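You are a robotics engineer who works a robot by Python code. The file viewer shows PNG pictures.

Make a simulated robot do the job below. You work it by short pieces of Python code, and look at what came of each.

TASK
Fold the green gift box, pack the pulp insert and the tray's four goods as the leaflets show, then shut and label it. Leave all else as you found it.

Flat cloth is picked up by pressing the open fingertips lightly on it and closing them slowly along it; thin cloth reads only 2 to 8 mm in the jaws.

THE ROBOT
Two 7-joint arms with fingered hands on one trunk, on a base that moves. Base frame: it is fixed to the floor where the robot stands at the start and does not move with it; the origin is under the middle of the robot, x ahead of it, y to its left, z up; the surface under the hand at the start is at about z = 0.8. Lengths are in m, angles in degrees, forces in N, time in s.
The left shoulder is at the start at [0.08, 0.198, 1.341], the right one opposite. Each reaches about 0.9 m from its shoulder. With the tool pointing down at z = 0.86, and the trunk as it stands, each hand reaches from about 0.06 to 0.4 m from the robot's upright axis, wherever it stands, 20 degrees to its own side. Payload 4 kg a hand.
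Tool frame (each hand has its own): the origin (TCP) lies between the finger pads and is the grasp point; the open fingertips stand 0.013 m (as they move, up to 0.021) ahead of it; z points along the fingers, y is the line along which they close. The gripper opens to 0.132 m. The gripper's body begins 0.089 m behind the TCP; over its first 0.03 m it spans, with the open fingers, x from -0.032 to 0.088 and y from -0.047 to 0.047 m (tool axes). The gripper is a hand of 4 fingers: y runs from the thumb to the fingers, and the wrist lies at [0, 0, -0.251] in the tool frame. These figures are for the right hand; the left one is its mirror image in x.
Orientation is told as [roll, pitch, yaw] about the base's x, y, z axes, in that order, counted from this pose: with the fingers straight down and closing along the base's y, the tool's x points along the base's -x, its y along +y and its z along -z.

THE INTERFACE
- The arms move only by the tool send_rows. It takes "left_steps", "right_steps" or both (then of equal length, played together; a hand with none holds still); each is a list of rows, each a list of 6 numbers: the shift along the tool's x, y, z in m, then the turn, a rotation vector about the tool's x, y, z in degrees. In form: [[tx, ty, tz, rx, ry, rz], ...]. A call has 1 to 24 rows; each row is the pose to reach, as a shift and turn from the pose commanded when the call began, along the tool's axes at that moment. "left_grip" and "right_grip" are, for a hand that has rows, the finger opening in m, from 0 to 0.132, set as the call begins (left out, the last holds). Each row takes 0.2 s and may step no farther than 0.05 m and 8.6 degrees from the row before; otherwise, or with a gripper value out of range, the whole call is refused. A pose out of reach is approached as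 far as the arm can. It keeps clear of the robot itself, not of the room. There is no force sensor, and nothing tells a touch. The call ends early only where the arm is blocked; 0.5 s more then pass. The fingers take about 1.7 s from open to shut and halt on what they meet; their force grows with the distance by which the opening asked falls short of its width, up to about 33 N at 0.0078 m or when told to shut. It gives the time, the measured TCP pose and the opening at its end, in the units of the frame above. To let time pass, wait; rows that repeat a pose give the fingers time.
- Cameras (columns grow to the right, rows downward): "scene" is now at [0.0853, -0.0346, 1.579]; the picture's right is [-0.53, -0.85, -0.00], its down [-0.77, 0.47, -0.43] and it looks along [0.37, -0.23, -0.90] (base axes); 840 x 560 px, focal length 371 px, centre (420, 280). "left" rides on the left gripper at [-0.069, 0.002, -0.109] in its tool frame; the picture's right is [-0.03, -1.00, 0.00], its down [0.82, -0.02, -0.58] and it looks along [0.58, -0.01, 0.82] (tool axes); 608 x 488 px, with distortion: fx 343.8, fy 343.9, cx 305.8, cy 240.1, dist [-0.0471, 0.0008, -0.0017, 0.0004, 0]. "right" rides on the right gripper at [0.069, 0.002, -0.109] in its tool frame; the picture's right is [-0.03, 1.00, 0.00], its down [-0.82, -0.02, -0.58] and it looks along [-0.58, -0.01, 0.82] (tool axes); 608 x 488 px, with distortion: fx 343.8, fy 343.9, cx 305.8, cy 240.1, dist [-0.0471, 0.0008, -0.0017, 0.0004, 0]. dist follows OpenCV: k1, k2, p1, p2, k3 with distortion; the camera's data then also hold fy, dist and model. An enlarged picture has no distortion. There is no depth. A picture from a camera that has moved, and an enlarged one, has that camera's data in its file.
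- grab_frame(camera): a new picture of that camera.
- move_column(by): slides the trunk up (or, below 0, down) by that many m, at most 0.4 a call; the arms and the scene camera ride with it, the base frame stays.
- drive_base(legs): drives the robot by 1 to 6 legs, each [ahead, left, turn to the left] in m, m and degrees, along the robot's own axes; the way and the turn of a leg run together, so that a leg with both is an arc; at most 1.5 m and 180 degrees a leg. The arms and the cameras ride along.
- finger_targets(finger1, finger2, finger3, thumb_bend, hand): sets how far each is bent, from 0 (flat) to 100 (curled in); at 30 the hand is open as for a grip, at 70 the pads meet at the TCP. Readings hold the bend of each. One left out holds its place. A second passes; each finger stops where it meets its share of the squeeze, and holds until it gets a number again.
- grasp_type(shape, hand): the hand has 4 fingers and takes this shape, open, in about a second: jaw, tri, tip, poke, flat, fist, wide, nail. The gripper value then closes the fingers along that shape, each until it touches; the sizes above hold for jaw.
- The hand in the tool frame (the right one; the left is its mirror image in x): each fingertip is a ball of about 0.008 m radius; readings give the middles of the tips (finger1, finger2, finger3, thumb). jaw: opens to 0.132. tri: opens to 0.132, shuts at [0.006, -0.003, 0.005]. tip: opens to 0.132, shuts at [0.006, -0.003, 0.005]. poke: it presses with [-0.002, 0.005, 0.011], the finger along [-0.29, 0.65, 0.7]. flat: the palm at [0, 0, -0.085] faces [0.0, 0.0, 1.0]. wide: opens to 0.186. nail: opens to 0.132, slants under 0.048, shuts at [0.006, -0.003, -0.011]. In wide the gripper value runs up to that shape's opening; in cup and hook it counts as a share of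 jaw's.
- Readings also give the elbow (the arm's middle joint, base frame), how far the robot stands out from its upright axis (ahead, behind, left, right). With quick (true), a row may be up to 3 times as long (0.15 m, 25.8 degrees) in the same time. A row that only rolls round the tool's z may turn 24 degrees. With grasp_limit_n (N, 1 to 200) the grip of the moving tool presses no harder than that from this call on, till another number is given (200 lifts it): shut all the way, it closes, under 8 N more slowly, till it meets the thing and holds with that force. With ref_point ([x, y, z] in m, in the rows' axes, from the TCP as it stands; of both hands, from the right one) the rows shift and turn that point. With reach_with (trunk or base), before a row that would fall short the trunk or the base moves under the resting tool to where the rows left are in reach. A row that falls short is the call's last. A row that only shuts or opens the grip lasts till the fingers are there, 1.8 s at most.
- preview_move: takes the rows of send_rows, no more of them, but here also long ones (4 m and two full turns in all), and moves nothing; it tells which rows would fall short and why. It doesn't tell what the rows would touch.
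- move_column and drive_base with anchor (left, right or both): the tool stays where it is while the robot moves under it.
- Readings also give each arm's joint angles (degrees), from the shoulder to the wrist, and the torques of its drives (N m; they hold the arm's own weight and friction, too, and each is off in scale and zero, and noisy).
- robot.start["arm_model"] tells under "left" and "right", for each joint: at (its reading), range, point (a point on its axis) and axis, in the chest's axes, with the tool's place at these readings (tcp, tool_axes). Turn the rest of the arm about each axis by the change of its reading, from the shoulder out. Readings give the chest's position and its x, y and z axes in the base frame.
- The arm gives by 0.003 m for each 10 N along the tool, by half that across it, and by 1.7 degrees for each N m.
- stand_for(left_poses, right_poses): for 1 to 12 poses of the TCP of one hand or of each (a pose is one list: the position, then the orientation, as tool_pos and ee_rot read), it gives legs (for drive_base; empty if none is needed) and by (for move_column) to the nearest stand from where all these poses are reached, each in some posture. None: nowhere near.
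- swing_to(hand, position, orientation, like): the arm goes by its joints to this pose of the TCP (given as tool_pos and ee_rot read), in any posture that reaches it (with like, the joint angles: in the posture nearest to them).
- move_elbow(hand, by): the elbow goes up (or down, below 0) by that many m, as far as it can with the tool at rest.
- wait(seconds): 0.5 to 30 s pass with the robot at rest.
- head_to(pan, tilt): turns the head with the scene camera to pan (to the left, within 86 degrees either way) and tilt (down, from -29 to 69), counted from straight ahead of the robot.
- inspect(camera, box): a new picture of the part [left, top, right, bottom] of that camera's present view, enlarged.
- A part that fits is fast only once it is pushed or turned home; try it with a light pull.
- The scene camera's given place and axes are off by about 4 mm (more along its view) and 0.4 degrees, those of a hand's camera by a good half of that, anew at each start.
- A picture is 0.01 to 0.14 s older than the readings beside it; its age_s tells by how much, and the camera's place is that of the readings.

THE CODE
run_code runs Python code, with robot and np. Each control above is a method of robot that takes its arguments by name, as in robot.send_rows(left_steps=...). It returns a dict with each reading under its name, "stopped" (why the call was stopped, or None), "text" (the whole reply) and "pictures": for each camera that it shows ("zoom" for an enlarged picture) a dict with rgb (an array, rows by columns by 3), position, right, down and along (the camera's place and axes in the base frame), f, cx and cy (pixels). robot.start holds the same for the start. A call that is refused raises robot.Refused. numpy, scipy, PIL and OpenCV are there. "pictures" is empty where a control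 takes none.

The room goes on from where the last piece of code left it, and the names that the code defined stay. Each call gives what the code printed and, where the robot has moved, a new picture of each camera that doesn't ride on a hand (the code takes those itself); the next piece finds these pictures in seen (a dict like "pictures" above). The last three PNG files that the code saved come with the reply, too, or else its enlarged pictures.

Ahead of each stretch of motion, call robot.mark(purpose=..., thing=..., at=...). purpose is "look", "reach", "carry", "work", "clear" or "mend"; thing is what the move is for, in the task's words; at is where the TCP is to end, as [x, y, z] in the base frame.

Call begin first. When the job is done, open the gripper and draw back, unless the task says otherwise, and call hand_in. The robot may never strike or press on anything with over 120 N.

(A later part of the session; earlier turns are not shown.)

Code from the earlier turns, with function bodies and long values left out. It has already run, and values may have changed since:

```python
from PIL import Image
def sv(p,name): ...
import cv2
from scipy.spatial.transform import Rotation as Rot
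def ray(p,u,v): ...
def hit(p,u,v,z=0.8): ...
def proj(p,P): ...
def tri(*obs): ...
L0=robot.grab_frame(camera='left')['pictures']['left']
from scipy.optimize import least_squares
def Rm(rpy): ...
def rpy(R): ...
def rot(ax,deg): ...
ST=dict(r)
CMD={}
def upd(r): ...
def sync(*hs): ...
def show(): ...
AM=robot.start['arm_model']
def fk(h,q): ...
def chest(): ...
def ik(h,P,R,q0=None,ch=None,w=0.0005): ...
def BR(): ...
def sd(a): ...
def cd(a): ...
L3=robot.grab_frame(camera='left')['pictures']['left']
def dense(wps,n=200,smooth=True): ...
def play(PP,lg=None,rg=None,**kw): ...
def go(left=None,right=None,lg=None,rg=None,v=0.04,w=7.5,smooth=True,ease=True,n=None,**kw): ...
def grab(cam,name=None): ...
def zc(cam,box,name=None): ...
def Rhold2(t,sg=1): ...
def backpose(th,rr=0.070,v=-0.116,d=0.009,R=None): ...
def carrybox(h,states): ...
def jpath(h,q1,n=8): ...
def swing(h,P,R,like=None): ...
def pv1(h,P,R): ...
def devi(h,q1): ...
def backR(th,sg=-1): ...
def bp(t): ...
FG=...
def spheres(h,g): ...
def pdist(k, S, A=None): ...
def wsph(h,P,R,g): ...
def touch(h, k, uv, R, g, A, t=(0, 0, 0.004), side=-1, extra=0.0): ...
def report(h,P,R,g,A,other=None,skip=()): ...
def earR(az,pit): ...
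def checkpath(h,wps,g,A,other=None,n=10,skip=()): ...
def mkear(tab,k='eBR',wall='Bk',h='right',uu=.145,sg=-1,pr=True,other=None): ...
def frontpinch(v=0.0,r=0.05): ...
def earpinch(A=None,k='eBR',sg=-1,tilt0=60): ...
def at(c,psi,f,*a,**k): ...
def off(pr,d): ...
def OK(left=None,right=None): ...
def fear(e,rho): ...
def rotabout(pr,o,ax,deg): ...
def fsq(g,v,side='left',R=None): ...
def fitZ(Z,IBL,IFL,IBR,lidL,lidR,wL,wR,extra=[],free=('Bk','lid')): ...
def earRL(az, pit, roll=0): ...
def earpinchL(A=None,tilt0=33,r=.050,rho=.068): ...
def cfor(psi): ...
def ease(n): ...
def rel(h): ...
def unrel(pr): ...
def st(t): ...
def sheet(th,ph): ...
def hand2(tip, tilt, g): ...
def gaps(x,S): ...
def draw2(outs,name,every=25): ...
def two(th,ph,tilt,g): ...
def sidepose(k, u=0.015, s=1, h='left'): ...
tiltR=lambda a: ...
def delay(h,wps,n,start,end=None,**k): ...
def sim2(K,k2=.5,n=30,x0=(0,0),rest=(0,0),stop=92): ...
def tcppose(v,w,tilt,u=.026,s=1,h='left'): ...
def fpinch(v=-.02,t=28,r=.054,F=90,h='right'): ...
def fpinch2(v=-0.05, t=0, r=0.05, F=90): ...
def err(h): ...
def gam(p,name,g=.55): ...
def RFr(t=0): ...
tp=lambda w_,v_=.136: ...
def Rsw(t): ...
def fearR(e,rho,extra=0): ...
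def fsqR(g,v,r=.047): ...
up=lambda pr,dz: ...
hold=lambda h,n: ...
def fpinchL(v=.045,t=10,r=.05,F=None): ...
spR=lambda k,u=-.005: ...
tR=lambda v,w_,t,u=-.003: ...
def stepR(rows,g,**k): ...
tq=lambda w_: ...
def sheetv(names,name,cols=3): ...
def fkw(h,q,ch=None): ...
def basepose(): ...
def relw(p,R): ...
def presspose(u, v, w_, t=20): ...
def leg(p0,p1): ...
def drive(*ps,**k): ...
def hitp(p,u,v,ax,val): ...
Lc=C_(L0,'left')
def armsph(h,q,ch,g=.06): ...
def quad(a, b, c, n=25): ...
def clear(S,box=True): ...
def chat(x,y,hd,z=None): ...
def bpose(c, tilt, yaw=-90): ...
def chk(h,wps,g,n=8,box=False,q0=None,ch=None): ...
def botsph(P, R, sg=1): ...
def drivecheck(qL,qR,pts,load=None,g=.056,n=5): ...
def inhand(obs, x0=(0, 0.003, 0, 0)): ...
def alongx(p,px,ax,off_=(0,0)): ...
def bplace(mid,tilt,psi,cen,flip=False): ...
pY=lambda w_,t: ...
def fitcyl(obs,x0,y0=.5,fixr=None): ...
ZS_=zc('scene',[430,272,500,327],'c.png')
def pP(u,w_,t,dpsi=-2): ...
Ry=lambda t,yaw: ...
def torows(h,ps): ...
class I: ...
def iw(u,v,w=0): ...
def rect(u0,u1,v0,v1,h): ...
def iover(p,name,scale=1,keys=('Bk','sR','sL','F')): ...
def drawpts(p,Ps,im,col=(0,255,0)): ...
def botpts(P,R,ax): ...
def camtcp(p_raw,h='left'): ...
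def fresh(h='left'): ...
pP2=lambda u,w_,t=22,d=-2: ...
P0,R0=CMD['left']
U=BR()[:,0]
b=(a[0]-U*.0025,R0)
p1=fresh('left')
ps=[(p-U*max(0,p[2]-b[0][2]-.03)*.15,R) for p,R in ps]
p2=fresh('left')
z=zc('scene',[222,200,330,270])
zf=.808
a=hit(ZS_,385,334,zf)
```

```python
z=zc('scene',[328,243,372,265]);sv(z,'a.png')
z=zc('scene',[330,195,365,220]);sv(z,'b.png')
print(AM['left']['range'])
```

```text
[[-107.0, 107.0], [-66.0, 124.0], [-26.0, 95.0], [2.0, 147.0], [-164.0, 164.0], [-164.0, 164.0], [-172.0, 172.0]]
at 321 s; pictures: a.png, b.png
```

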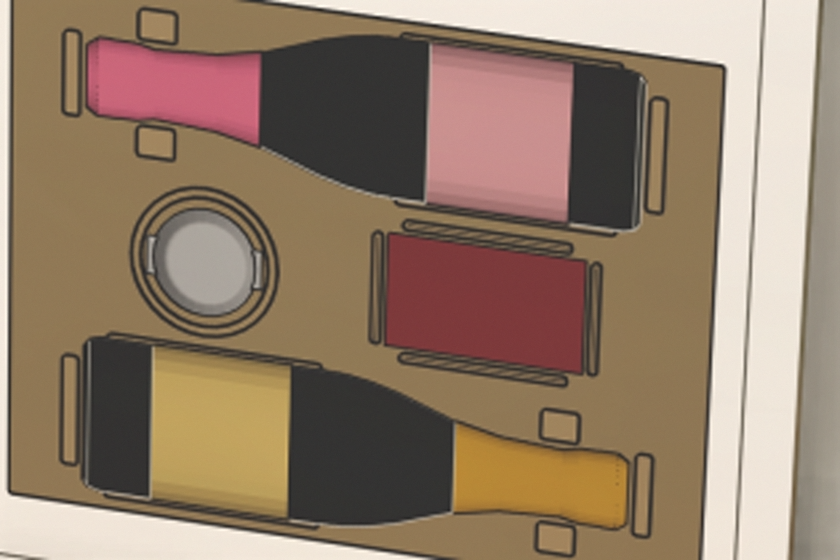

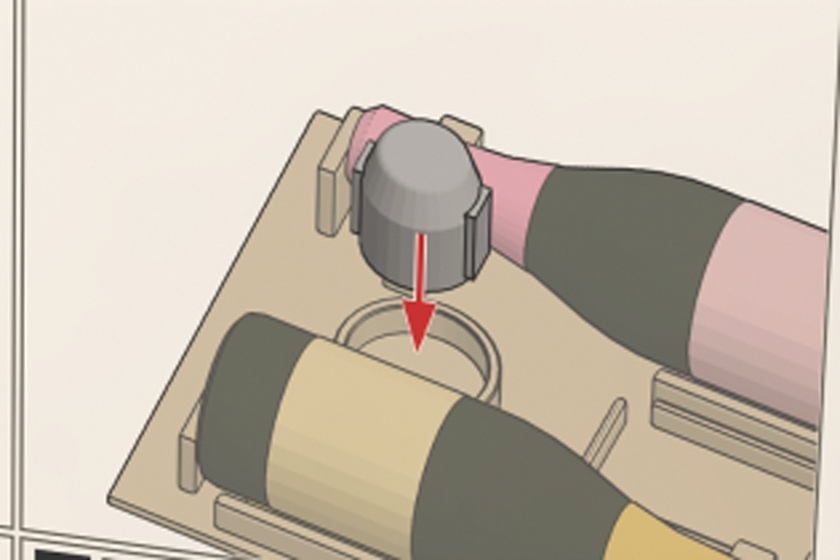

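```python
S0=np.array([.928,.3035,.808])
for yaw in(30,-150):
    R=Rm([0,0,yaw])
    try:
        r=robot.stand_for(left_poses=[[.928,.3035,.835]+list(map(float,rpy(R)))]);print(r['text'][:400])
    except Exception as e: print(e)
print(FG)
def tiltR(t,az,yaw):
    # tool points toward azimuth az by t degrees
    return rot('z',az)@rot('y',-t)@rot('z',-az)@Rm([0,0,yaw])
def bestik(h,P,R,ch,g=.05,seeds=None,keys=('leaf','leaf2','disp')):
    out=[]
    for q0 in seeds:
        q,e=ik(h,P,R,q0,ch)
        c=clear(armsph(h,q,ch,g),False);out.append((round(e,4),min(c[k] for k in keys),q.round(0)))
    return out
seeds=[[-10,40,20,30,0,-70,0],[-20,40,70,30,0,-70,60],[0,40,-10,30,0,-70,-60]]
for bx,by,hd in[(.23,.27,0),(.23,.27,-15),(.23,.27,-25)]:
  for t,az in[(0,0),(10,-15),(15,-15),(15,30),(20,-15)]:
    R=tiltR(t,az,30);o=bestik('left',S0+[0,0,.027],R,chat(bx,by,hd,1.312),seeds=seeds)
    print(hd,t,az,o)
```

```text
legs: [[0.45, 0.375, 0.0]]
by: -0.2
legs: [[0.45, 0.375, 0.0]]
by: -0.2
{0.0: [(0.005, 0.004), (0.02, -0.017), (0.037, -0.047), (0.036, -0.092)], 0.05: [(0.031, 0.005), (0.04, -0.018), (0.048, -0.048), (0.036, -0.092)], 0.08: [(0.048, 0.005), (0.052, -0.019), (0.055, -0.049), (0.036, -0.092)], 0.132: [(0.074, 0.005), (0.068, -0.021), (0.059, -0.051), (0.036, -0.092)]}
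0 0 0 [(np.float64(0.0245), 0.017, array([-15.,  70., -12.,  19.,  25., -87., 160.])), (np.float64(0.0245), 0.017, array([-15.,  70., -12.,  19.,  25., -87., 160.])), (np.float64(0.0823), -0.02, array([ -18.,   56.,  -12.,   53.,   35., -117., -171.]))]
0 10 -15 [(np.float64(0.0), 0.021, array([-15.,  61.,   8.,   3.,  21., -74., 156.])), (np.float64(0.0), 0.011, array([-15.,  58.,  10.,   8.,  22., -77., 157.])), (np.float64(0.0814), -0.039, array([ -20.,   51.,  -12.,   60.,   30., -111., -171.]))]
0 15 -15 [(np.float64(0.0), -0.006, array([-15.,  43.,  31.,   3.,  20., -73., 155.])), (np.float64(0.0), -0.006, array([-15.,  43.,  31.,   3.,  20., -73., 155.])), (np.float64(0.0832), -0.041, array([ -21.,   48.,  -12.,   63.,   26., -107., -171.]))]
0 15 30 [(np.float64(0.0), 0.002, array([-19.,  58.,   7.,  11.,  10., -79., 166.])), (np.float64(0.0), 0.002, array([-19.,  58.,   8.,  11.,  10., -79., 166.])), (np.float64(0.0679), 0.01, array([ -26.,   84.,  -25.,    3.,  -12.,  -65., -171.]))]
0 20 -15 [(np.float64(0.0), -0.024, array([-15.,  32.,  41.,   8.,  20., -72., 155.])), (np.float64(0.0), -0.019, array([-15.,  33.,  43.,   3.,  19., -69., 154.])), (np.float64(0.0896), -0.001, array([ -25.,   82.,  -25.,    3.,  -15.,  -52., -171.]))]
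-15 0 0 [(np.float64(0.0), 0.022, array([  1.,  49.,  24.,   3.,  27., -92., 161.])), (np.float64(0.0), 0.022, array([  1.,  49.,  24.,   3.,  27., -92., 161.])), (np.float64(0.0551), -0.046, array([  -1.,   49.,  -12.,   64.,   44., -128., -171.]))]
-15 10 -15 [(np.float64(0.0), -0.009, array([  1.,  27.,  51.,   3.,  25., -85., 158.])), (np.float64(0.0), -0.009, array([  1.,  27.,  51.,   3.,  25., -85., 158.])), (np.float64(0.0623), -0.048, array([  -2.,   43.,  -12.,   75.,   40., -123., -171.]))]
-15 15 -15 [(np.float64(0.0), -0.024, array([  2.,  18.,  58.,   7.,  24., -81., 157.])), (np.float64(0.0), -0.019, array([  2.,  19.,  60.,   3.,  23., -79., 156.])), (np.float64(0.0681), -0.041, array([  -3.,   40.,  -12.,   79.,   36., -120., -171.]))]
-15 15 30 [(np.float64(0.0), -0.022, array([ -3.,  25.,  47.,  13.,  15., -89., 167.])), (np.float64(0.0), -0.011, array([ -3.,  27.,  51.,   3.,  13., -84., 166.])), (np.float64(0.0541), -0.045, array([  -7.,   44.,  -12.,   69.,   25., -118., -171.]))]
-15 20 -15 [(np.float64(0.0), -0.044, array([  2.,  10.,  57.,  21.,  24., -81., 156.])), (np.float64(0.0), -0.028, array([  2.,  11.,  67.,   3.,  21., -73., 154.])), (np.float64(0.0745), -0.049, array([  -4.,   37.,  -12.,   83.,   32., -116., -171.]))]
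-25 0 0 [(np.float64(0.0), 0.005, array([ 13.,  31.,  47.,   3.,  30., -97., 161.])), (np.float64(0.0), 0.005, array([ 13.,  31.,  47.,   3.,  30., -97., 161.])), (np.float64(0.0424), -0.05, array([  11.,   44.,  -12.,   72.,   49., -135., -171.]))]
-25 10 -15 [(np.float64(0.0545), -0.05, array([  11.,   38.,  -12.,   83.,   45., -130., -171.])), (np.float64(0.0), -0.014, array([ 13.,  14.,  66.,   3.,  26., -87., 157.])), (np.float64(0.0545), -0.05, array([  11.,   38.,  -12.,   83.,   45., -130., -171.]))]
-25 15 -15 [(np.float64(0.0624), -0.051, array([  10.,   35.,  -12.,   88.,   42., -127., -171.])), (np.float64(0.0), -0.022, array([ 14.,   7.,  73.,   3.,  24., -80., 154.])), (np.float64(0.0624), -0.051, array([  10.,   35.,  -12.,   88.,   42., -127., -171.]))]
-25 15 30 [(np.float64(0.0), -0.032, array([  8.,  12.,  57.,  20.,  17., -94., 166.])), (np.float64(0.0), -0.016, array([  8.,  13.,  66.,   3.,  14., -86., 164.])), (np.float64(0.0492), -0.048, array([   5.,   38.,  -12.,   80.,   31., -126., -171.]))]
-25 20 -15 [(np.float64(0.071), -0.045, array([   9.,   32.,  -12.,   92.,   38., -123., -171.])), (np.float64(0.0), -0.032, array([ 14.,  -1.,  77.,   7.,  22., -75., 152.])), (np.float64(0.071), -0.045, array([   9.,   32.,  -12.,   92.,   38., -123., -171.]))]
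at 321 s; pictures: scene
```

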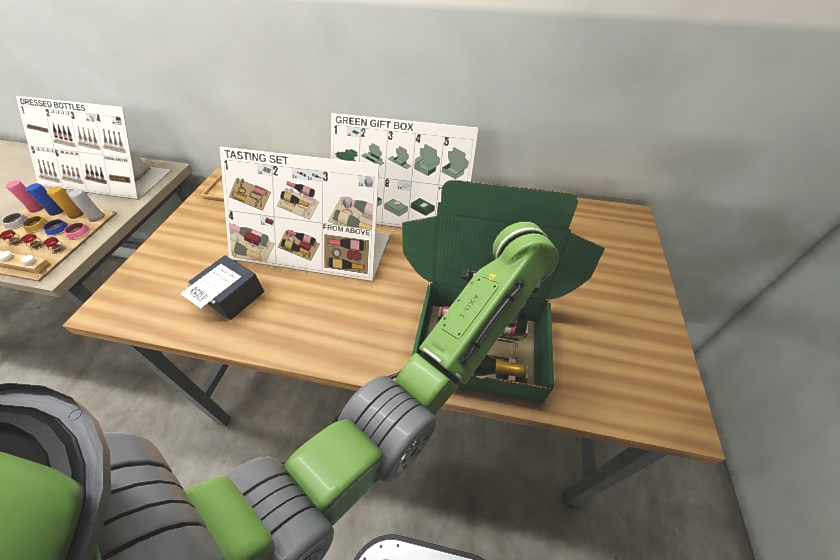

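```python
L=[(k,v) for k,v in list(globals().items()) if isinstance(v,dict) and 'rgb' in v and 'along' in v]
for k,v in L:
    al=np.array(v['along'])
    if al[0]<0.1: print(k,np.round(v['position'],2),al.round(2),round(v['f']))
print(len(L))
for k in('point','axis','at'): print(k,np.round(AM['left'][k],3).tolist())
```

```text
L0 [ 0.52 -0.07  1.09] [-0.58 -0.01 -0.82] 344
L3 [ 0.42 -0.49  1.09] [-0.58 -0.02 -0.81] 344
ZR_ [ 0.15 -0.6   1.08] [ 0.01 -0.04 -1.  ] 679
ZL2 [ 0.28 -0.57  0.97] [-0.24  0.36 -0.9 ] 1869
Lc [ 0.52 -0.07  1.09] [-0.58 -0.01 -0.81] 344
PL3 [ 0.35 -0.4   1.03] [-0.03  0.58 -0.82] 344
48
point [[0.078, 0.199, 0.1], [0.078, 0.199, 0.0], [0.086, 0.194, -0.168], [0.218, 0.098, -0.222], [0.302, 0.038, -0.208], [0.45, -0.068, -0.11], [0.45, -0.069, -0.18]]
axis [[-0.002, 0.001, 1.0], [-0.584, -0.812, 0.0], [-0.584, -0.812, 0.0], [-0.584, -0.812, 0.0], [-0.716, 0.515, -0.47], [-0.533, 0.684, 0.498], [-0.002, 0.002, 1.0]]
at [-35.72, 3.08, 56.28, 58.6, 106.34, 163.31, -127.92]
at 321 s; pictures: none, as the robot has not moved
```

```python
gam(L0,'a.png',.7);gam(L3,'b.png',.7);gam(Lc,'c.png',.7)
```

```text
at 321 s; pictures: a.png, b.png, c.png
```

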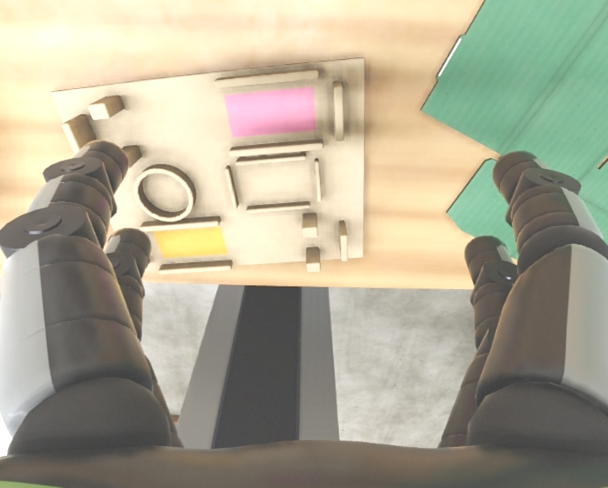

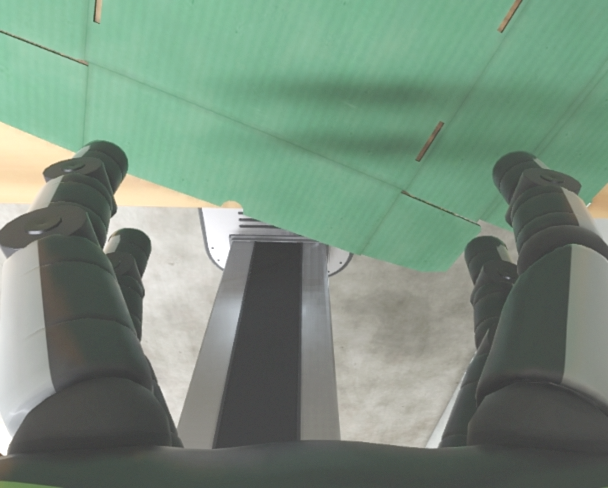

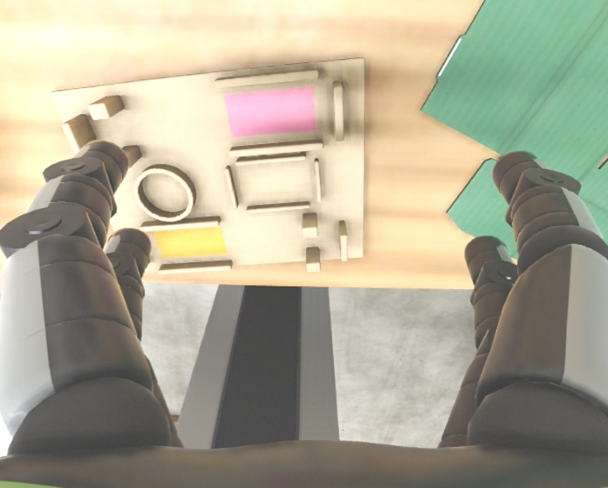

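```python
print(L0['position'],L3['position'])
for px in[(256,442),(272,290)]: print(hitp(L0,*px,1,0.0))
for xx in(-.05,-.1,-.15):
    print(xx,[hitp(L0,*px,0,xx).round(3) for px in[(181,442),(338,438),(218,286),(328,288)]])
for zz in(.25,.3,.35):
    print(zz,[hit(L3,*px,zz).round(3) for px in[(231,240),(327,243),(205,245),(352,256)]])
```

```text
[ 0.5214 -0.071   1.0864] [ 0.4227 -0.4872  1.0868]
[-0.1031  0.      0.8137]
[-0.082   0.      0.4562]
-0.05 [array([-0.05 ,  0.112,  0.84 ]), array([-0.05 , -0.137,  0.829]), array([-0.05 ,  0.127,  0.48 ]), array([-0.05 , -0.138,  0.479])]
-0.1 [array([-0.1  ,  0.128,  0.819]), array([-0.1  , -0.142,  0.806]), array([-0.1  ,  0.144,  0.427]), array([-0.1  , -0.144,  0.426])]
-0.15 [array([-0.15 ,  0.144,  0.797]), array([-0.15 , -0.148,  0.784]), array([-0.15 ,  0.162,  0.374]), array([-0.15 , -0.149,  0.372])]
0.25 [array([-0.178, -0.281,  0.25 ]), array([-0.181, -0.569,  0.25 ]), array([-0.2 , -0.2 ,  0.25]), array([-0.228, -0.65 ,  0.25 ])]
0.3 [array([-0.143, -0.293,  0.3  ]), array([-0.145, -0.564,  0.3  ]), array([-0.162, -0.217,  0.3  ]), array([-0.189, -0.64 ,  0.3  ])]
0.35 [array([-0.107, -0.306,  0.35 ]), array([-0.109, -0.559,  0.35 ]), array([-0.125, -0.234,  0.35 ]), array([-0.15, -0.63,  0.35])]
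at 321 s; pictures: none, as the robot has not moved
```

```python
def planar(h,P,R,ch,fr,q0):
    # posture with j3 = fr * j4 (or a fixed j3 if fr is a tuple)
    c,C=ch;Pl=C.T@(np.array(P)-c);Rl=C.T@R;rg=np.array(AM[h]['range'],float)
    def f(q):
        p,Rr,_=fk(h,q);return np.r_[p-Pl,0.25*Rot.from_matrix(Rr@Rl.T).as_rotvec(),2e-4*(q[2]-fr*q[3])]
    s=least_squares(f,np.clip(q0,rg[:,0]+1.1,rg[:,1]-1.1),bounds=(rg[:,0]+1,rg[:,1]-1),x_scale=50,max_nfev=80)
    return s.x,np.linalg.norm(s.fun[:6])
def armsph2(h,q,ch,g=.06):
    p,R,pts=fkw(h,q,ch);o=[]
    for a,b,ra,rb in[(1,2,.075,.075),(2,3,.075,.068),(3,4,.06,.052),(4,5,.052,.052)]:
        for t in np.linspace(0,1,8): o.append(np.r_[pts[a]+(pts[b]-pts[a])*t,ra+(rb-ra)*t])
    return np.vstack([o,wsph(h,p,R,g)])
for b,cz in[((.275,.28,-4),1.312),((.275,.28,-4),1.35),((.275,.28,-4),1.37)]:
  for t,az in[(0,0),(10,-70),(14,-70)]:
    R=tiltR(t,az,-150);s=''
    for dz in(0,.05,.11):
        for fr in(0,.7):
            ch=chat(*b,cz);q,e=planar('left',S0+[0,0,.024+dz],R,ch,fr,[-10,40,20,30,20,-90,-10])
            s+=' | %.3f %.3f'%(e,clear(armsph2('left',q,ch,.06),False)['leaf'])
        if dz==0: q_=q.round(0)
    print(cz,t,s,q_)
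```

```text
1.312 0  | 0.000 -0.019 | 0.000 -0.003 | 0.000 -0.012 | 0.000 0.005 | 0.000 0.008 | 0.000 0.027 [ -13.   46.   16.   23.   32. -102.  -12.]
1.312 10  | 0.000 -0.018 | 0.000 -0.015 | 0.000 -0.016 | 0.000 -0.006 | 0.000 -0.002 | 0.000 0.015 [  -9.   34.   23.   33.   40. -102.  -15.]
1.312 14  | 0.000 -0.008 | 0.000 -0.008 | 0.000 -0.009 | 0.000 -0.002 | 0.000 0.000 | 0.000 0.015 [  -8.   31.   25.   35.   43. -101.  -17.]
1.35 0  | 0.000 0.030 | 0.000 0.047 | 0.000 0.017 | 0.000 0.032 | 0.000 0.032 | 0.000 0.050 [-13.  60.   3.   7.  24. -83. -19.]
1.35 10  | 0.000 -0.008 | 0.000 0.002 | 0.000 -0.001 | 0.000 0.012 | 0.000 0.017 | 0.000 0.034 [ -9.  38.  18.  26.  36. -92. -21.]
1.35 14  | 0.000 -0.006 | 0.000 0.001 | 0.000 0.000 | 0.000 0.011 | 0.000 0.016 | 0.000 0.032 [ -8.  34.  20.  29.  39. -92. -23.]
1.37 0  | 0.005 0.044 | 0.005 0.048 | 0.000 0.034 | 0.000 0.049 | 0.000 0.045 | 0.000 0.062 [-13.  61.  -5.  13.  23. -81. -20.]
1.37 10  | 0.000 0.005 | 0.000 0.017 | 0.000 0.010 | 0.000 0.023 | 0.000 0.028 | 0.000 0.044 [ -9.  42.  15.  21.  34. -85. -24.]
1.37 14  | 0.000 0.002 | 0.000 0.012 | 0.000 0.008 | 0.000 0.021 | 0.000 0.025 | 0.000 0.041 [ -8.  37.  17.  25.  37. -86. -26.]
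at 321 s; pictures: none, as the robot has not moved
```

```python
def slack(h,P,R,ch):
    W=np.array(P)-R[:,2]*.251;s=ch[0]+ch[1]@np.array([.078,.199 if h=='left' else -.199,0]);return .646-np.linalg.norm(W-s)
def czfor(P,R,b,sl):
    zs=np.linspace(1.2,1.43,231);v=[slack('left',P,R,chat(*b,z)) for z in zs];ok=[z for z,s in zip(zs,v) if s>=sl];return max(ok) if ok else None
for b in[(.28,.28,-5),(.30,.28,-7)]:
  for t,az in[(0,0),(7,-90),(10,-120),(14,-120),(12,-90)]:
    R=tiltR(t,az,-150);P=S0+[0,0,.024];cz=czfor(P,R,b,.007);s=''
    for dz in(0,.04,.10):
        for fr in(0,.7):
            ch=chat(*b,cz);q,e=planar('left',P+[0,0,dz],R,ch,fr,[-10,40,20,30,20,-90,-10])
            s+=' | %.3f'%(clear(armsph2('left',q,ch,.06),False)['leaf'])
        if dz==0: q_=q.round(0);pt=fkw('left',q,ch)[2]
    print(b,round(cz,3),t,az,s,q_,np.round(pt[3],3),np.round(pt[5],3))
```

```text
(0.28, 0.28, -5) 1.355 0 0  | 0.013 | 0.028 | 0.010 | 0.025 | 0.024 | 0.042 [-12.  49.  11.  15.  27. -90. -16.] [0.654 0.387 1.194] [0.928 0.303 1.083]
(0.28, 0.28, -5) 1.37 7 -90  | 0.020 | 0.034 | 0.017 | 0.031 | 0.030 | 0.047 [ -9.  48.  11.  15.  32. -86. -23.] [0.653 0.402 1.201] [0.928 0.334 1.081]
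(0.28, 0.28, -5) 1.326 10 -120  | 0.016 | 0.031 | 0.012 | 0.027 | 0.023 | 0.041 [ -8.  52.  11.  15.  39. -97. -19.] [0.666 0.406 1.179] [0.95  0.341 1.08 ]
(0.28, 0.28, -5) 1.309 14 -120  | 0.016 | 0.030 | 0.013 | 0.027 | 0.022 | 0.039 [  -6.   53.   11.   15.   45. -101.  -19.] [0.671 0.413 1.168] [0.958 0.356 1.076]
(0.28, 0.28, -5) 1.376 12 -90  | 0.025 | 0.038 | 0.022 | 0.035 | 0.035 | 0.050 [ -7.  47.  11.  15.  37. -84. -28.] [0.653 0.413 1.202] [0.928 0.356 1.078]
(0.3, 0.28, -7) 1.405 0 0  | 0.031 | 0.046 | 0.025 | 0.040 | 0.037 | 0.055 [-10.  44.  11.  16.  24. -84. -18.] [0.665 0.386 1.218] [0.928 0.303 1.083]
(0.3, 0.28, -7) 1.417 7 -90  | 0.035 | 0.050 | 0.030 | 0.044 | 0.042 | 0.059 [ -7.  43.  11.  16.  30. -80. -26.] [0.664 0.401 1.223] [0.928 0.334 1.081]
(0.3, 0.28, -7) 1.382 10 -120  | 0.035 | 0.050 | 0.028 | 0.043 | 0.037 | 0.055 [ -6.  47.  11.  15.  36. -90. -23.] [0.677 0.404 1.206] [0.95  0.341 1.08 ]
(0.3, 0.28, -7) 1.368 14 -120  | 0.035 | 0.050 | 0.028 | 0.043 | 0.036 | 0.053 [ -4.  47.  11.  15.  42. -94. -24.] [0.682 0.412 1.197] [0.958 0.356 1.076]
(0.3, 0.28, -7) 1.422 12 -90  | 0.040 | 0.054 | 0.034 | 0.048 | 0.046 | 0.062 [ -5.  42.  11.  15.  35. -78. -31.] [0.665 0.412 1.225] [0.928 0.356 1.078]
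at 321 s; pictures: none, as the robot has not moved
```

```python
TS=(.295,.275,-6)
robot.mark(purpose='reach',thing='stopper',at=[.928,.3035,.832])
z0=chest()[0][2]
r=upd(robot.move_column(by=.075));sync();show()
T1=relw([.61,.33,1.03],Rm([0,0,-152]))
mid=(np.array([.41,-.22,1.035]),Ry(10,140))
q=chk('left',[mid,T1],.06,n=6,box=True)
print(OK(left=[mid,T1]))
qR=np.array(ST['right_joint angles'],float)
drivecheck(q,qR,[[-.10,.12,0],list(TS)])
```

```text
left [ 0.4431 -0.3873  1.0123] [-22.0, -0.5, 88.7] grip 0.0613 err [0. 0. 0.] q [-29.6, 16.9, 40.2, 55.2, 26.8, -113.6, -116.8]
right [-0.0494 -1.0381  1.0234] [27.9, 0.0, -167.1] grip 0.0 err [0. 0. 0.] q [87.8, -24.9, 83.8, 50.9, 35.4, -98.9, 20.1]
base [-0.1695, -0.3336, 0.1] chest [-0.17, -0.3345, 1.3844] stopped None t 322.5
0.0000 [ 0.443 -0.387  1.012] [ -30.   18.   40.   55.   27. -113. -117.] {'leaf': 0.343, 'leaf2': 0.341, 'disp': 0.505, 'box': 0.014}
0.0000 [ 0.424 -0.324  1.025] [ -24.    9.   50.   56.   35. -124.  -97.] {'leaf': 0.295, 'leaf2': 0.351, 'disp': 0.488, 'box': 0.028}
0.0000 [ 0.412 -0.26   1.033] [ -16.    4.   59.   54.   44. -132.  -79.] {'leaf': 0.26, 'leaf2': 0.36, 'disp': 0.446, 'box': 0.039}
0.0000 [ 0.41  -0.196  1.035] [  -8.    3.   64.   49.   49. -136.  -64.] {'leaf': 0.224, 'leaf2': 0.366, 'disp': 0.381, 'box': 0.045}
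0.0000 [ 0.414 -0.132  1.035] [  -0.    5.   66.   42.   50. -137.  -51.] {'leaf': 0.201, 'leaf2': 0.37, 'disp': 0.322, 'box': 0.067}
0.0000 [ 0.423 -0.067  1.033] [   7.   12.   64.   34.   50. -136.  -38.] {'leaf': 0.193, 'leaf2': 0.362, 'disp': 0.265, 'box': 0.061}
0.0000 [ 0.44  -0.003  1.03 ] [  14.   25.   55.   24.   48. -132.  -28.] {'leaf': 0.164, 'leaf2': 0.336, 'disp': 0.207, 'box': 0.106}
every row is in reach
True
[-0.1, 0.12, 0] {'Lleaf': 0.109, 'Ldisp': 0.122, 'Lbox': 0.108}
[0.295, 0.275, -6] {'Lleaf': 0.063, 'Ldisp': 0.126, 'Rbox': 0.08}
at 323 s; pictures: scene
```

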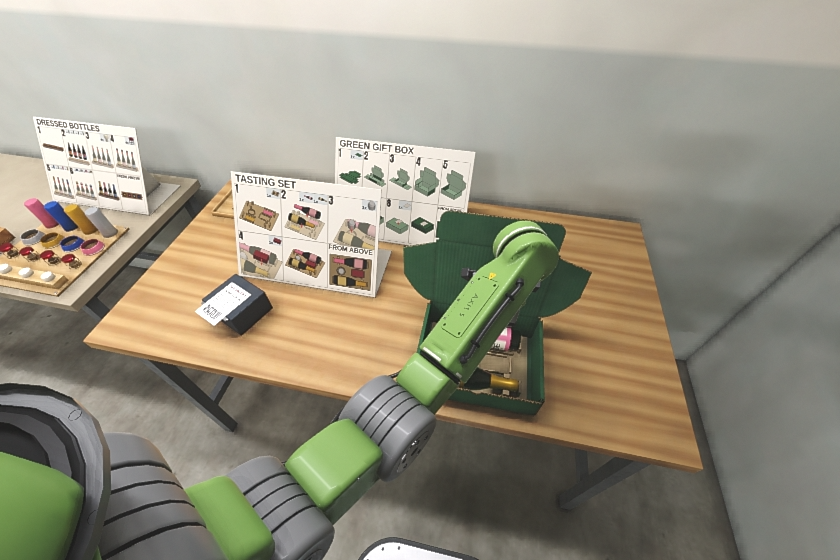

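```python
r=go(left=[mid,T1],lg=.06,v=.045,w=8);show()
z=zc('scene',[410,300,560,410]);iover(z,'a.png');sv(z,'b.png');ZB5=z
```

```text
left [ 0.4419 -0.0039  1.031 ] [0.1, -0.1, -151.9] grip 0.061 err [ 0.002  -0.0014  0.001 ] q [14.1, 25.2, 55.7, 23.9, 48.5, -132.1, -27.6]
right [-0.0493 -1.0375  1.024 ] [27.9, -0.1, -167.1] grip 0.0 err [0.0001 0.0006 0.0006] q [87.9, -25.0, 84.6, 50.0, 35.4, -98.7, 19.9]
base [-0.1695, -0.3336, 0.1] chest [-0.1682, -0.3335, 1.3834] stopped None t 326.4
at 326 s; pictures: scene, a.png, b.png
```

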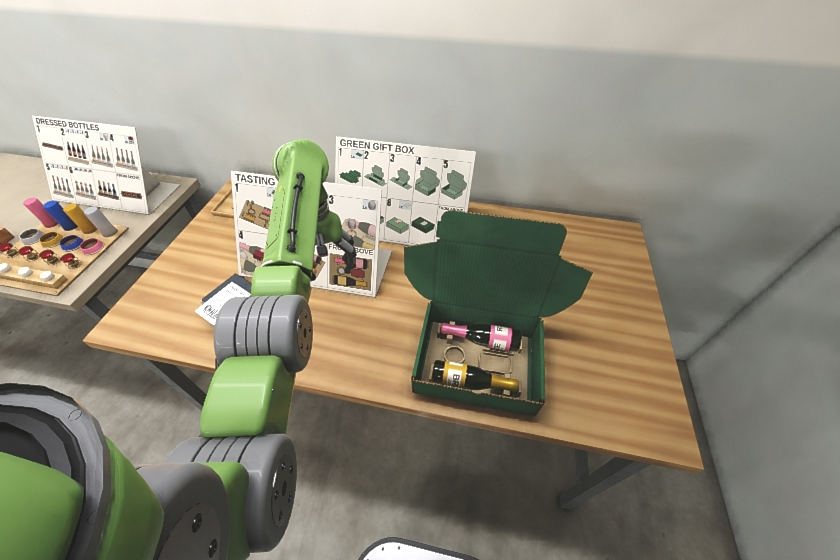

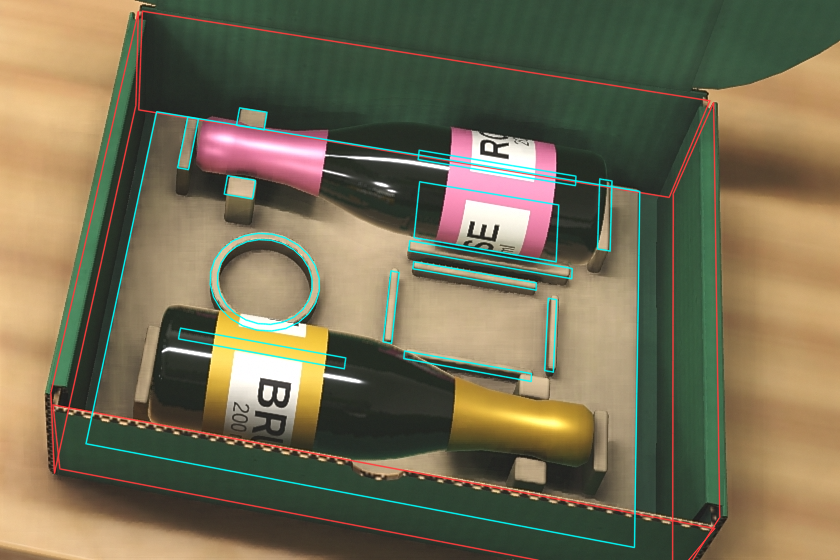

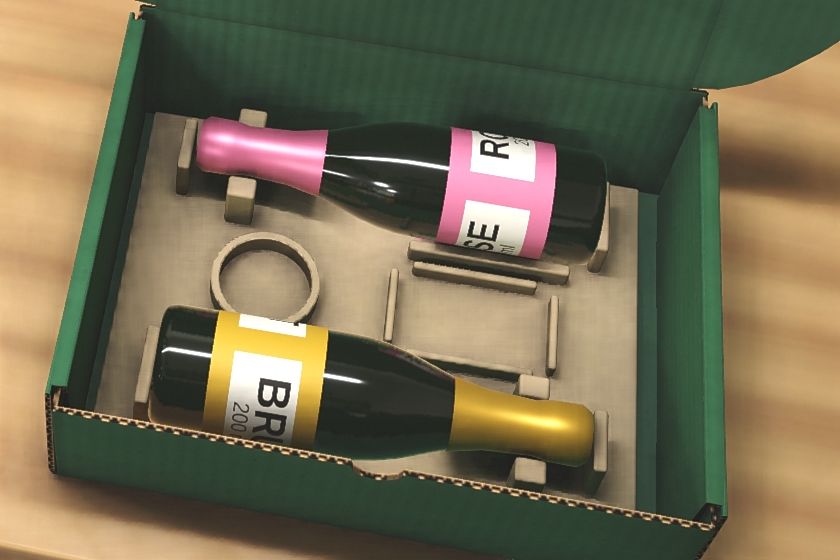

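```python
r=drive([-.10,.12,0],list(TS));sync();show()
ZT1=zc('scene',[330,255,470,350]);sv(ZT1,'a.png')
PT1=fresh('left');gam(PT1,'b.png',.8)
```

```text
left [0.9404 0.5367 1.0312] [0.0, 0.0, -158.3] grip 0.061 err [0. 0. 0.] q [14.1, 25.0, 55.8, 24.1, 48.5, -132.1, -27.8]
right [ 0.3411 -0.4382  1.0253] [27.9, 0.0, -173.2] grip 0.0 err [0. 0. 0.] q [87.9, -24.9, 84.6, 49.9, 35.4, -98.7, 19.9]
base [0.2969, 0.2799, -6.4] chest [0.2981, 0.2754, 1.3844] stopped None t 332.3
at 332 s; pictures: scene, a.png, b.png
```

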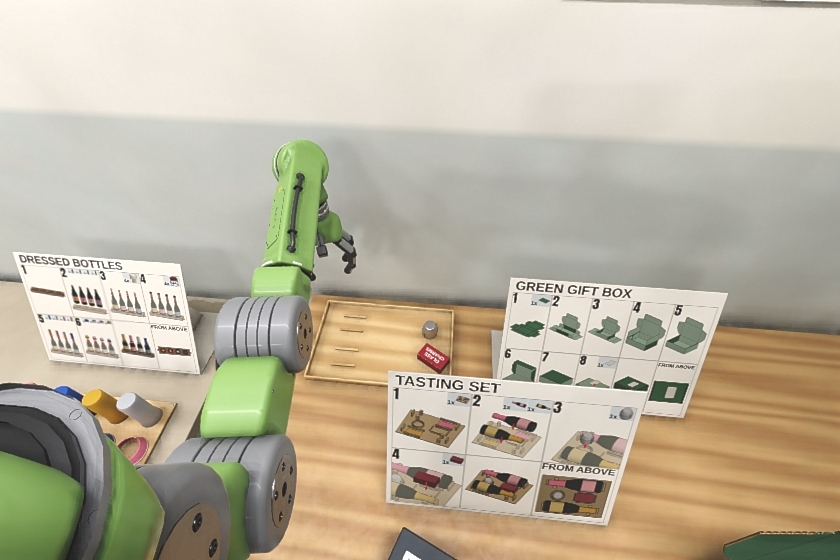

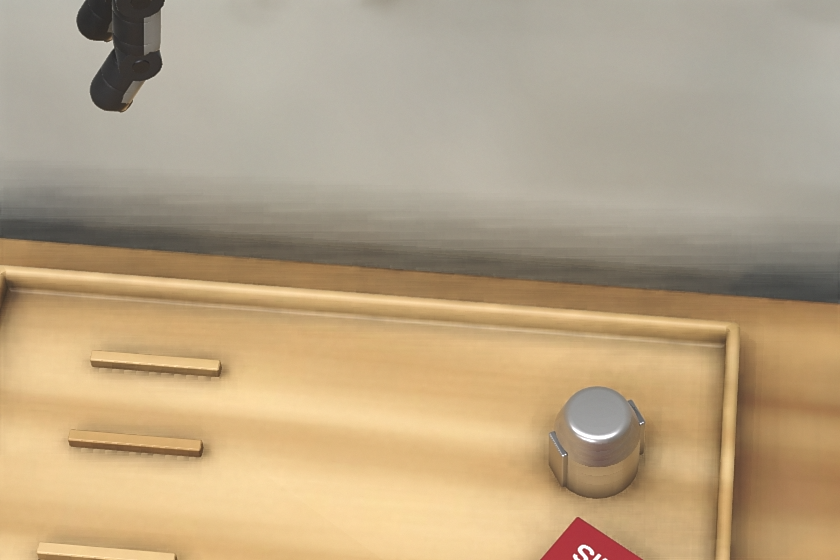

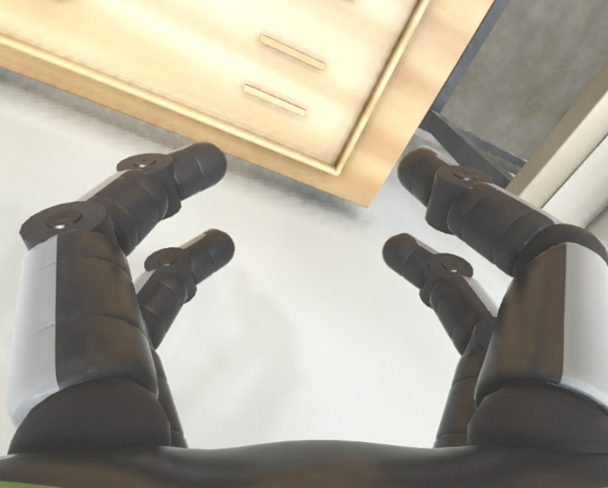

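```python
ZT2=zc('scene',[385,315,481,379]);sv(ZT2,'a.png')
ZL6=zc('scene',[495,340,605,400]);sv(ZL6,'b.png')
ZL7=zc('scene',[590,330,710,420]);sv(ZL7,'c.png')
PS_=grab('scene')
print(proj(PS_,[.691,.361,1.068]),proj(ZT2,[.691,.361,1.068]))
```

```text
[[388.8768 368.0863]] [[ 33.8423 464.6383]]
at 332 s; pictures: a.png, b.png, c.png
```

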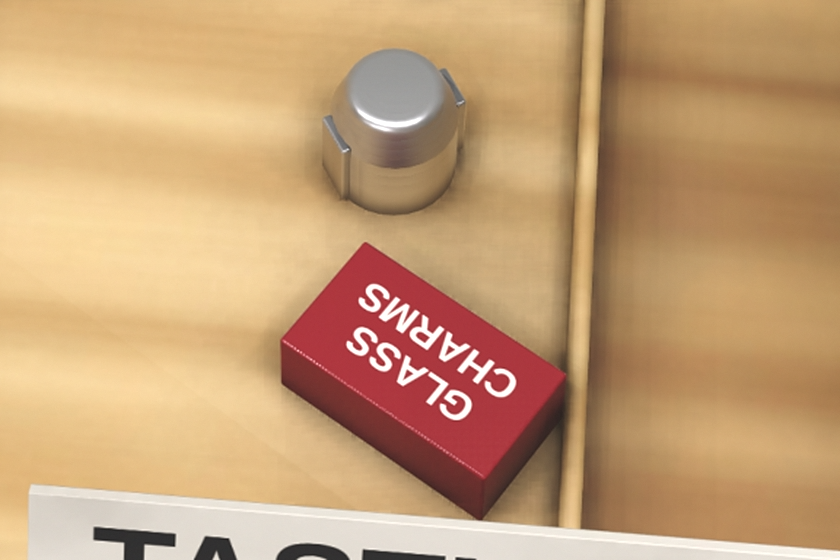

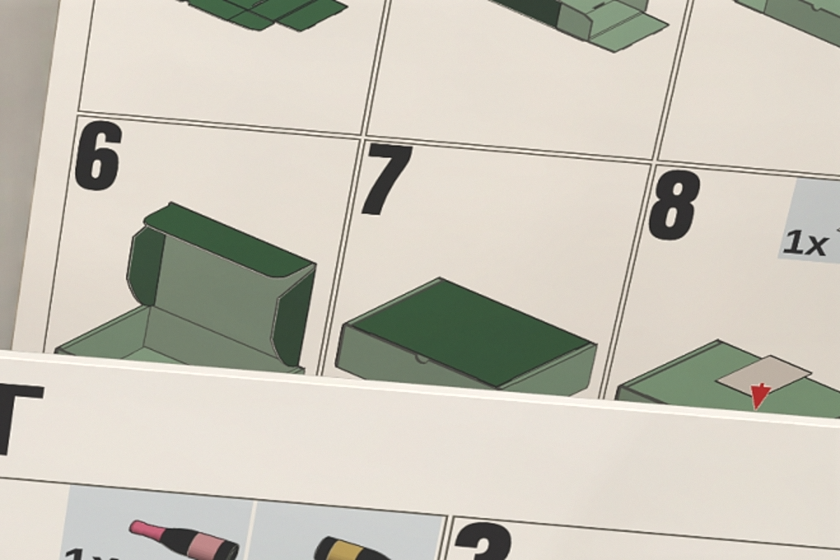

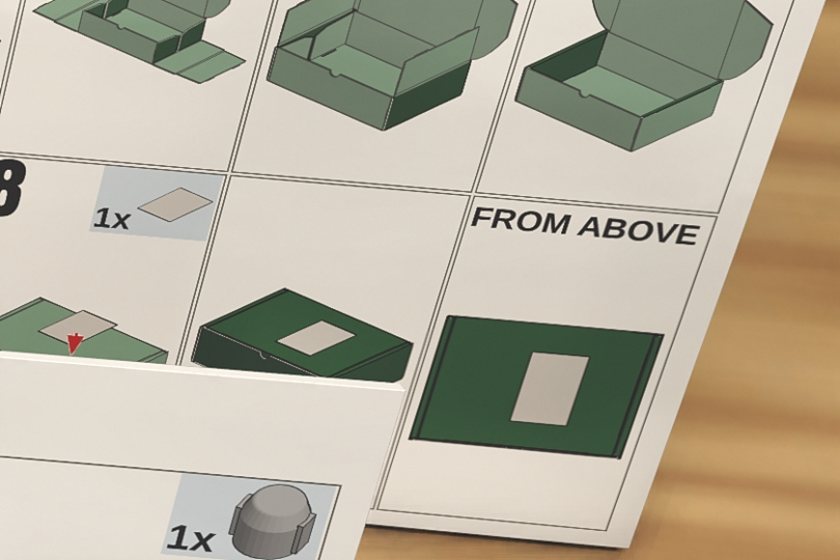

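```python
def rbpts(x,zf=.808):
    cx,cy,a,L,W,H=x;e=np.array([cd(a),sd(a),0]);n=np.array([sd(a),-cd(a),0]);c=np.array([cx,cy,zf])
    return {(i,j,k):c+e*i*L/2+n*j*W/2+[0,0,H*k] for i in(1,-1) for j in(1,-1) for k in(0,1)}
obsR=[(ZT2,(1,1,1),(366,242)),(ZT2,(-1,1,1),(567,374)),(ZT2,(-1,-1,1),(487,479)),(ZT2,(1,-1,1),(282,341)),(ZT2,(1,-1,0),(281,385)),(ZT2,(-1,-1,0),(481,519)),(ZS_,(1,1,1),(342,349)),(ZS_,(1,-1,1),(236,446))]
s=least_squares(lambda x:np.concatenate([proj(p,rbpts(x)[k])[0]-px for p,k,px in obsR]),[.845,.29,59,.07,.04,.03],x_scale=[.001,.001,1,.001,.001,.001]);print(s.x.round(4),s.fun.round(1));RB=s.x
# stopper: circles
def circres(p,px,c,r):
    X=hit(p,*px,c[2]);return (np.linalg.norm(X[:2]-c[:2])-r)*1000
def silres(p,px,c,r):
    o,d=ray(p,*px);n=np.cross(d,[0,0,1]);n/=np.linalg.norm(n);return (abs(n@(c-o))-r)*1000
def f(x):
    cx,cy,r,h1,r2,h2=x;o=[]
    for px in[(395,214),(365,208),(430,203),(450,184)]: o.append(circres(ZT2,px,np.array([cx,cy,.808]),r))
    for px in[(395,168),(365,162),(430,157),(455,130)]: o.append(circres(ZT2,px,np.array([cx,cy,.808+h1]),r))
    for px in[(395,48),(347,88),(443,88),(395,128)]: o.append(circres(ZT2,px,np.array([cx,cy,.808+h2]),r2))
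    for px in[(385,334),(350,326),(430,318)]: o.append(circres(ZS_,px,np.array([cx,cy,.808]),r))
    return o
s=least_squares(f,[.928,.3035,.019,.026,.013,.04],x_scale=.001);print(s.x.round(4),s.fun.round(1));SP=s.x
for nm,px in dict(lf=(347,151),lb=(324,119),rf=(464,104),rb=(445,69)).items(): print(nm,hit(ZT2,*px,.808+.028)[:2]-SP[:2],hit(ZT2,*px,.808+.031)[:2]-SP[:2])
```

```text
[ 0.8496  0.2928 58.673   0.069   0.0391  0.0248] [-0.6  0.4  0.2 -0.1 -1.5 -0.6 -0.3 -0.1  1.5 -0.9  1.1  1.  -0.1 -0.8 -0.2  0.9]
[0.9277 0.3076 0.0186 0.0257 0.0138 0.0391] [-0.1 -0.1 -0.3  0.2  0.2  0.2 -0.4 -0.  -0.1  0.   0.1 -0.1  0.5 -0.2  0.1]
lf [-0.0157  0.0124] [-0.0176  0.0122]
lb [-0.0055  0.02  ] [-0.0075  0.0198]
rf [ 0.0036 -0.0201] [ 0.0016 -0.0202]
rb [ 0.0152 -0.0137] [ 0.0132 -0.0138]
at 332 s; pictures: none, as the robot has not moved
```

```python
def chk2(h,wps,g,n=6,frs=(0,.7),ch=None):
    P,Rs=dense([CMD[h]]+list(wps),n+1);ch=ch or chest();qs={fr:np.array(ST[h+'_joint angles'],float) for fr in frs}
    for i in range(len(P)):
        s=''
        for fr in frs:
            qs[fr],e=planar(h,P[i],Rs[i].as_matrix(),ch,fr,qs[fr]);c=clear(armsph2(h,qs[fr],ch,g),False);s+=' | e%.3f %.3f %.3f'%(e,c['leaf'],c['leaf2'])
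        print(P[i].round(3),'slack %.3f'%slack(h,P[i],Rs[i].as_matrix(),ch),s,qs[frs[-1]].round(0))
RS=tiltR(4,-110,-149)
GS=(np.array([SP[0],SP[1],.829])-RS[:,2]*.005,RS)
HS=(GS[0]+[0.004,0.002,.075],RS)
m1=(np.array([.95,.41,.97]),tiltR(3,-110,-152))
chk2('left',[m1,HS,GS],.05,n=10)
print(OK(left=[m1,HS,GS]))
```

```text
[0.94  0.537 1.031] slack 0.089  | e0.000 0.108 0.319 | e0.000 0.127 0.319 [  14.   31.   34.   48.   60. -147.  -16.]
[0.945 0.508 1.019] slack 0.083  | e0.000 0.097 0.294 | e0.000 0.117 0.294 [  11.   31.   33.   47.   57. -144.  -15.]
[0.948 0.479 1.005] slack 0.078  | e0.000 0.087 0.269 | e0.000 0.107 0.269 [   8.   31.   32.   45.   55. -140.  -13.]
[0.95  0.45  0.991] slack 0.072  | e0.000 0.077 0.243 | e0.000 0.098 0.243 [   6.   31.   31.   44.   53. -136.  -12.]
[0.95  0.422 0.976] slack 0.066  | e0.000 0.069 0.213 | e0.000 0.090 0.213 [   3.   32.   30.   42.   50. -131.  -11.]
[0.949 0.391 0.961] slack 0.060  | e0.000 0.060 0.182 | e0.000 0.078 0.182 [  -0.   32.   28.   40.   48. -127.  -10.]
[0.943 0.354 0.946] slack 0.056  | e0.000 0.046 0.145 | e0.000 0.064 0.145 [  -4.   32.   27.   39.   46. -123.   -8.]
[0.936 0.323 0.929] slack 0.050  | e0.000 0.033 0.114 | e0.000 0.051 0.114 [  -7.   33.   26.   37.   44. -118.   -6.]
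[0.932 0.31  0.907] slack 0.044  | e0.000 0.024 0.102 | e0.000 0.041 0.102 [  -8.   33.   24.   35.   41. -113.   -7.]
[0.929 0.308 0.875] slack 0.033  | e0.000 0.016 0.102 | e0.000 0.032 0.102 [  -8.   34.   21.   31.   37. -105.  -12.]
[0.928 0.308 0.834] slack 0.015  | e0.000 0.014 0.107 | e0.000 0.028 0.107 [ -8.  40.  15.  22.  32. -92. -18.]
every row is in reach
True
at 332 s; pictures: scene
```

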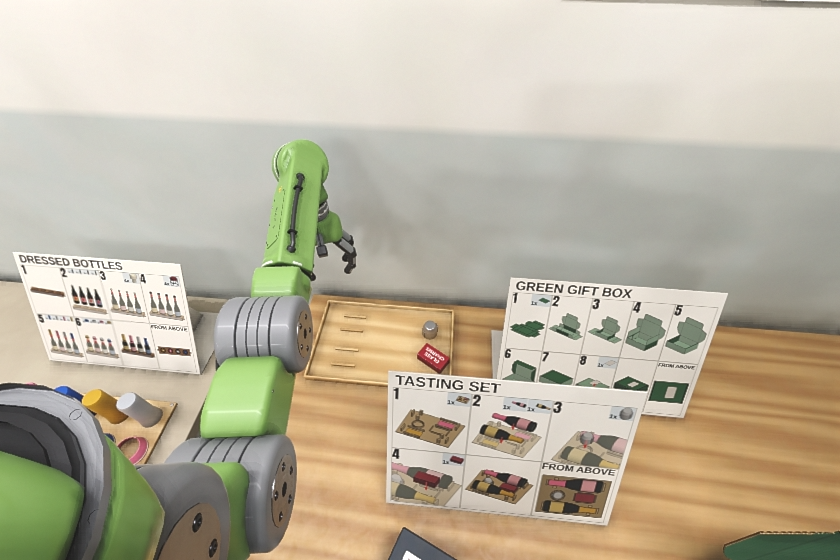

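```python
robot.mark(purpose='reach',thing='stopper',at=list(map(float,GS[0])))
r=go(left=[m1,HS],lg=.05,v=.035,w=6);show()
PT2=fresh('left')
q=np.array(ST['left_joint angles']);print(clear(armsph2('left',q,chest(),.05),False),ST['left_elbow'])
def circ(p,im,c,r,col=(0,255,255),sc=1):
    a=np.linspace(0,2*np.pi,49);uv=proj(p,np.array(c)+r*np.c_[np.cos(a),np.sin(a),0*a]);cv2.polylines(im,[(((uv+.5)*sc-.5)*8).astype(np.int32)],False,col,1,cv2.LINE_AA,3)
def seg(p,im,a,b,col=(0,255,255),sc=1):
    uv=proj(p,np.linspace(a,b,8));cv2.polylines(im,[(((uv+.5)*sc-.5)*8).astype(np.int32)],False,col,1,cv2.LINE_AA,3)
def sover(p,name,c,sc=1,rb=None):
    im=cv2.resize(p['rgb'],None,fx=sc,fy=sc,interpolation=cv2.INTER_CUBIC)
    if c is not None:
        for r_,h in[(SP[2],0),(SP[2],SP[3]),(SP[4],SP[5])]: circ(p,im,np.array(c)+[0,0,h],r_,sc=sc)
    if rb is not None:
        K=rbpts(rb)
        for a in K:
            for b in K:
                if a<b and sum(x!=y for x,y in zip(a,b))==1: seg(p,im,K[a],K[b],sc=sc)
    Image.fromarray(im).save(name)
sover(PT2,'a.png',[SP[0],SP[1],.808],2,RB)
```

```text
left [0.9327 0.3115 0.9088] [2.4, -3.1, -149.2] grip 0.05 err [ 0.0009  0.0016 -0.0002] q [-7.8, 30.3, 37.7, 19.7, 37.8, -106.7, -11.4]
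right [ 0.3416 -0.4398  1.024 ] [27.9, 0.0, -173.3] grip 0.0 err [ 0.0005 -0.0016 -0.0013] q [87.9, -25.0, 84.6, 50.0, 35.4, -98.7, 19.9]
base [0.2968, 0.2799, -6.4] chest [0.2965, 0.2732, 1.3837] stopped None t 334.5
{'leaf': 0.06, 'leaf2': 0.103, 'disp': 0.264} [0.6395, 0.4036, 1.2087]
at 334 s; pictures: scene, a.png
```

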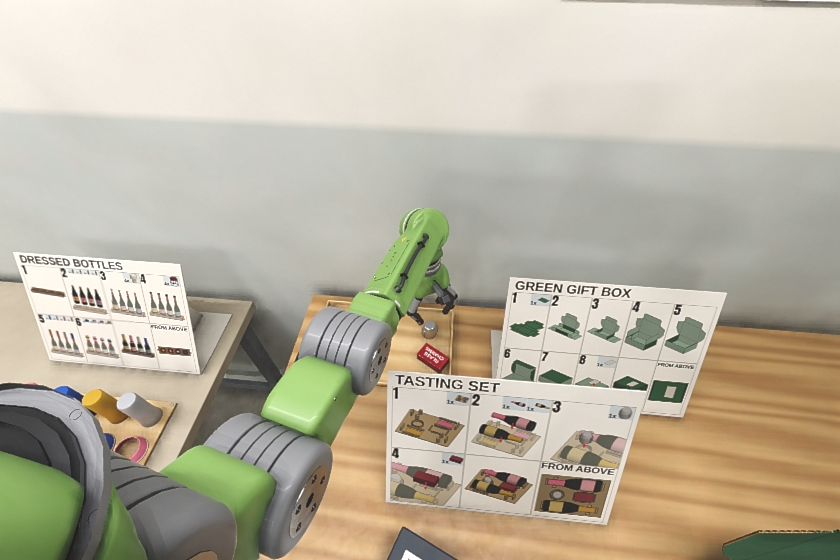

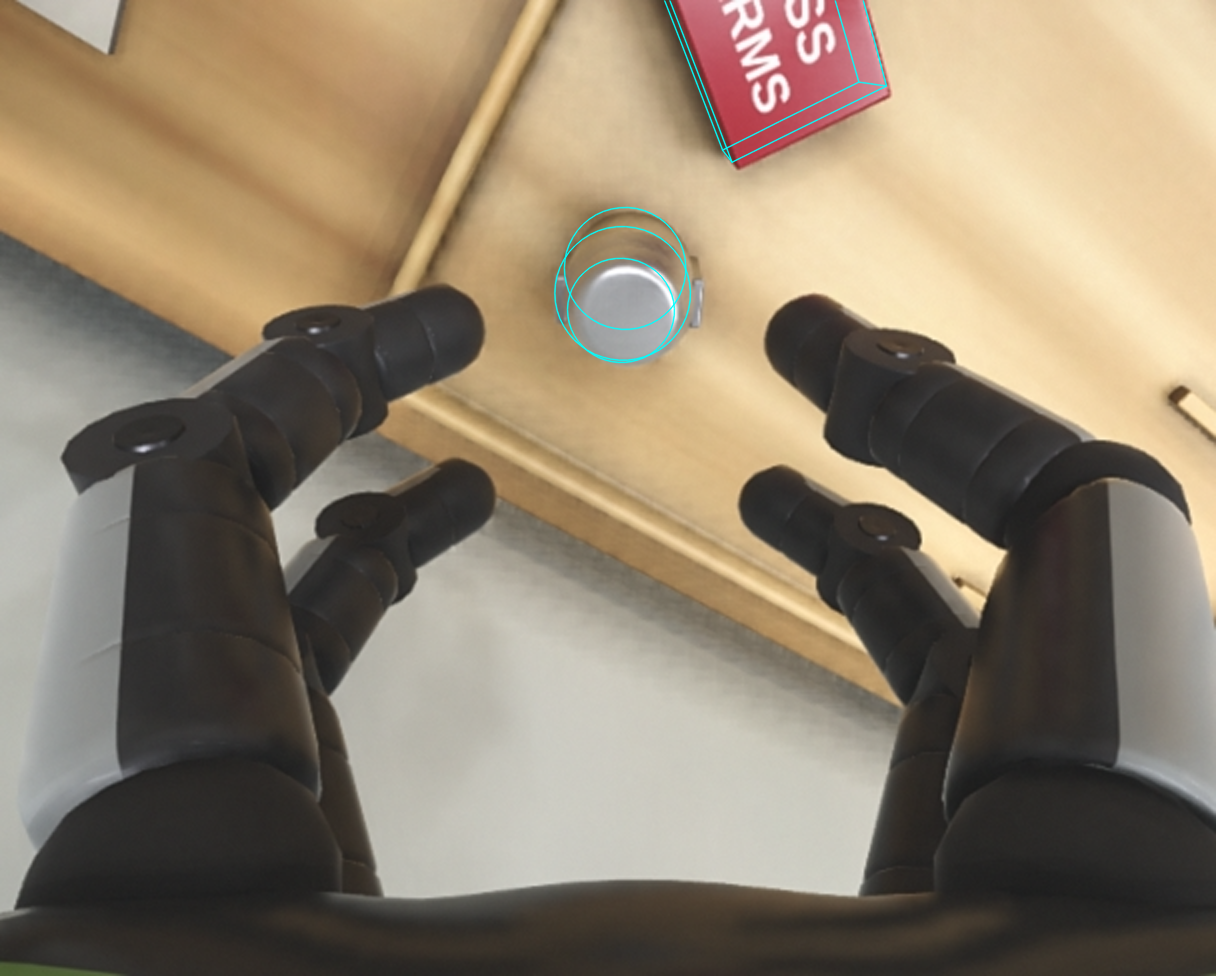

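```python
print(tri((PT2,738/2-.25,168/2-.25),(ZT2,366,242)),tri((PT2,891/2-.25,96/2-.25),(ZT2,282,341)))
K=rbpts(RB);print(hit(PT2,738/2-.25,168/2-.25,.8328)-K[(1,1,1)],hit(PT2,891/2-.25,96/2-.25,.8328)-K[(1,-1,1)])
Z=zc('left',[265,90,365,190]);sover(Z,'a.png',[SP[0]+.0012,SP[1]+.002,.808])
```

```text
(array([0.8842, 0.313 , 0.8339]), [0.0012, 0.0012]) (array([0.8514, 0.3336, 0.8327]), [0.0014, 0.0014])
[ 0.0003  0.0022 -0.    ] [ 0.001   0.0025 -0.    ]
at 334 s; pictures: a.png
```

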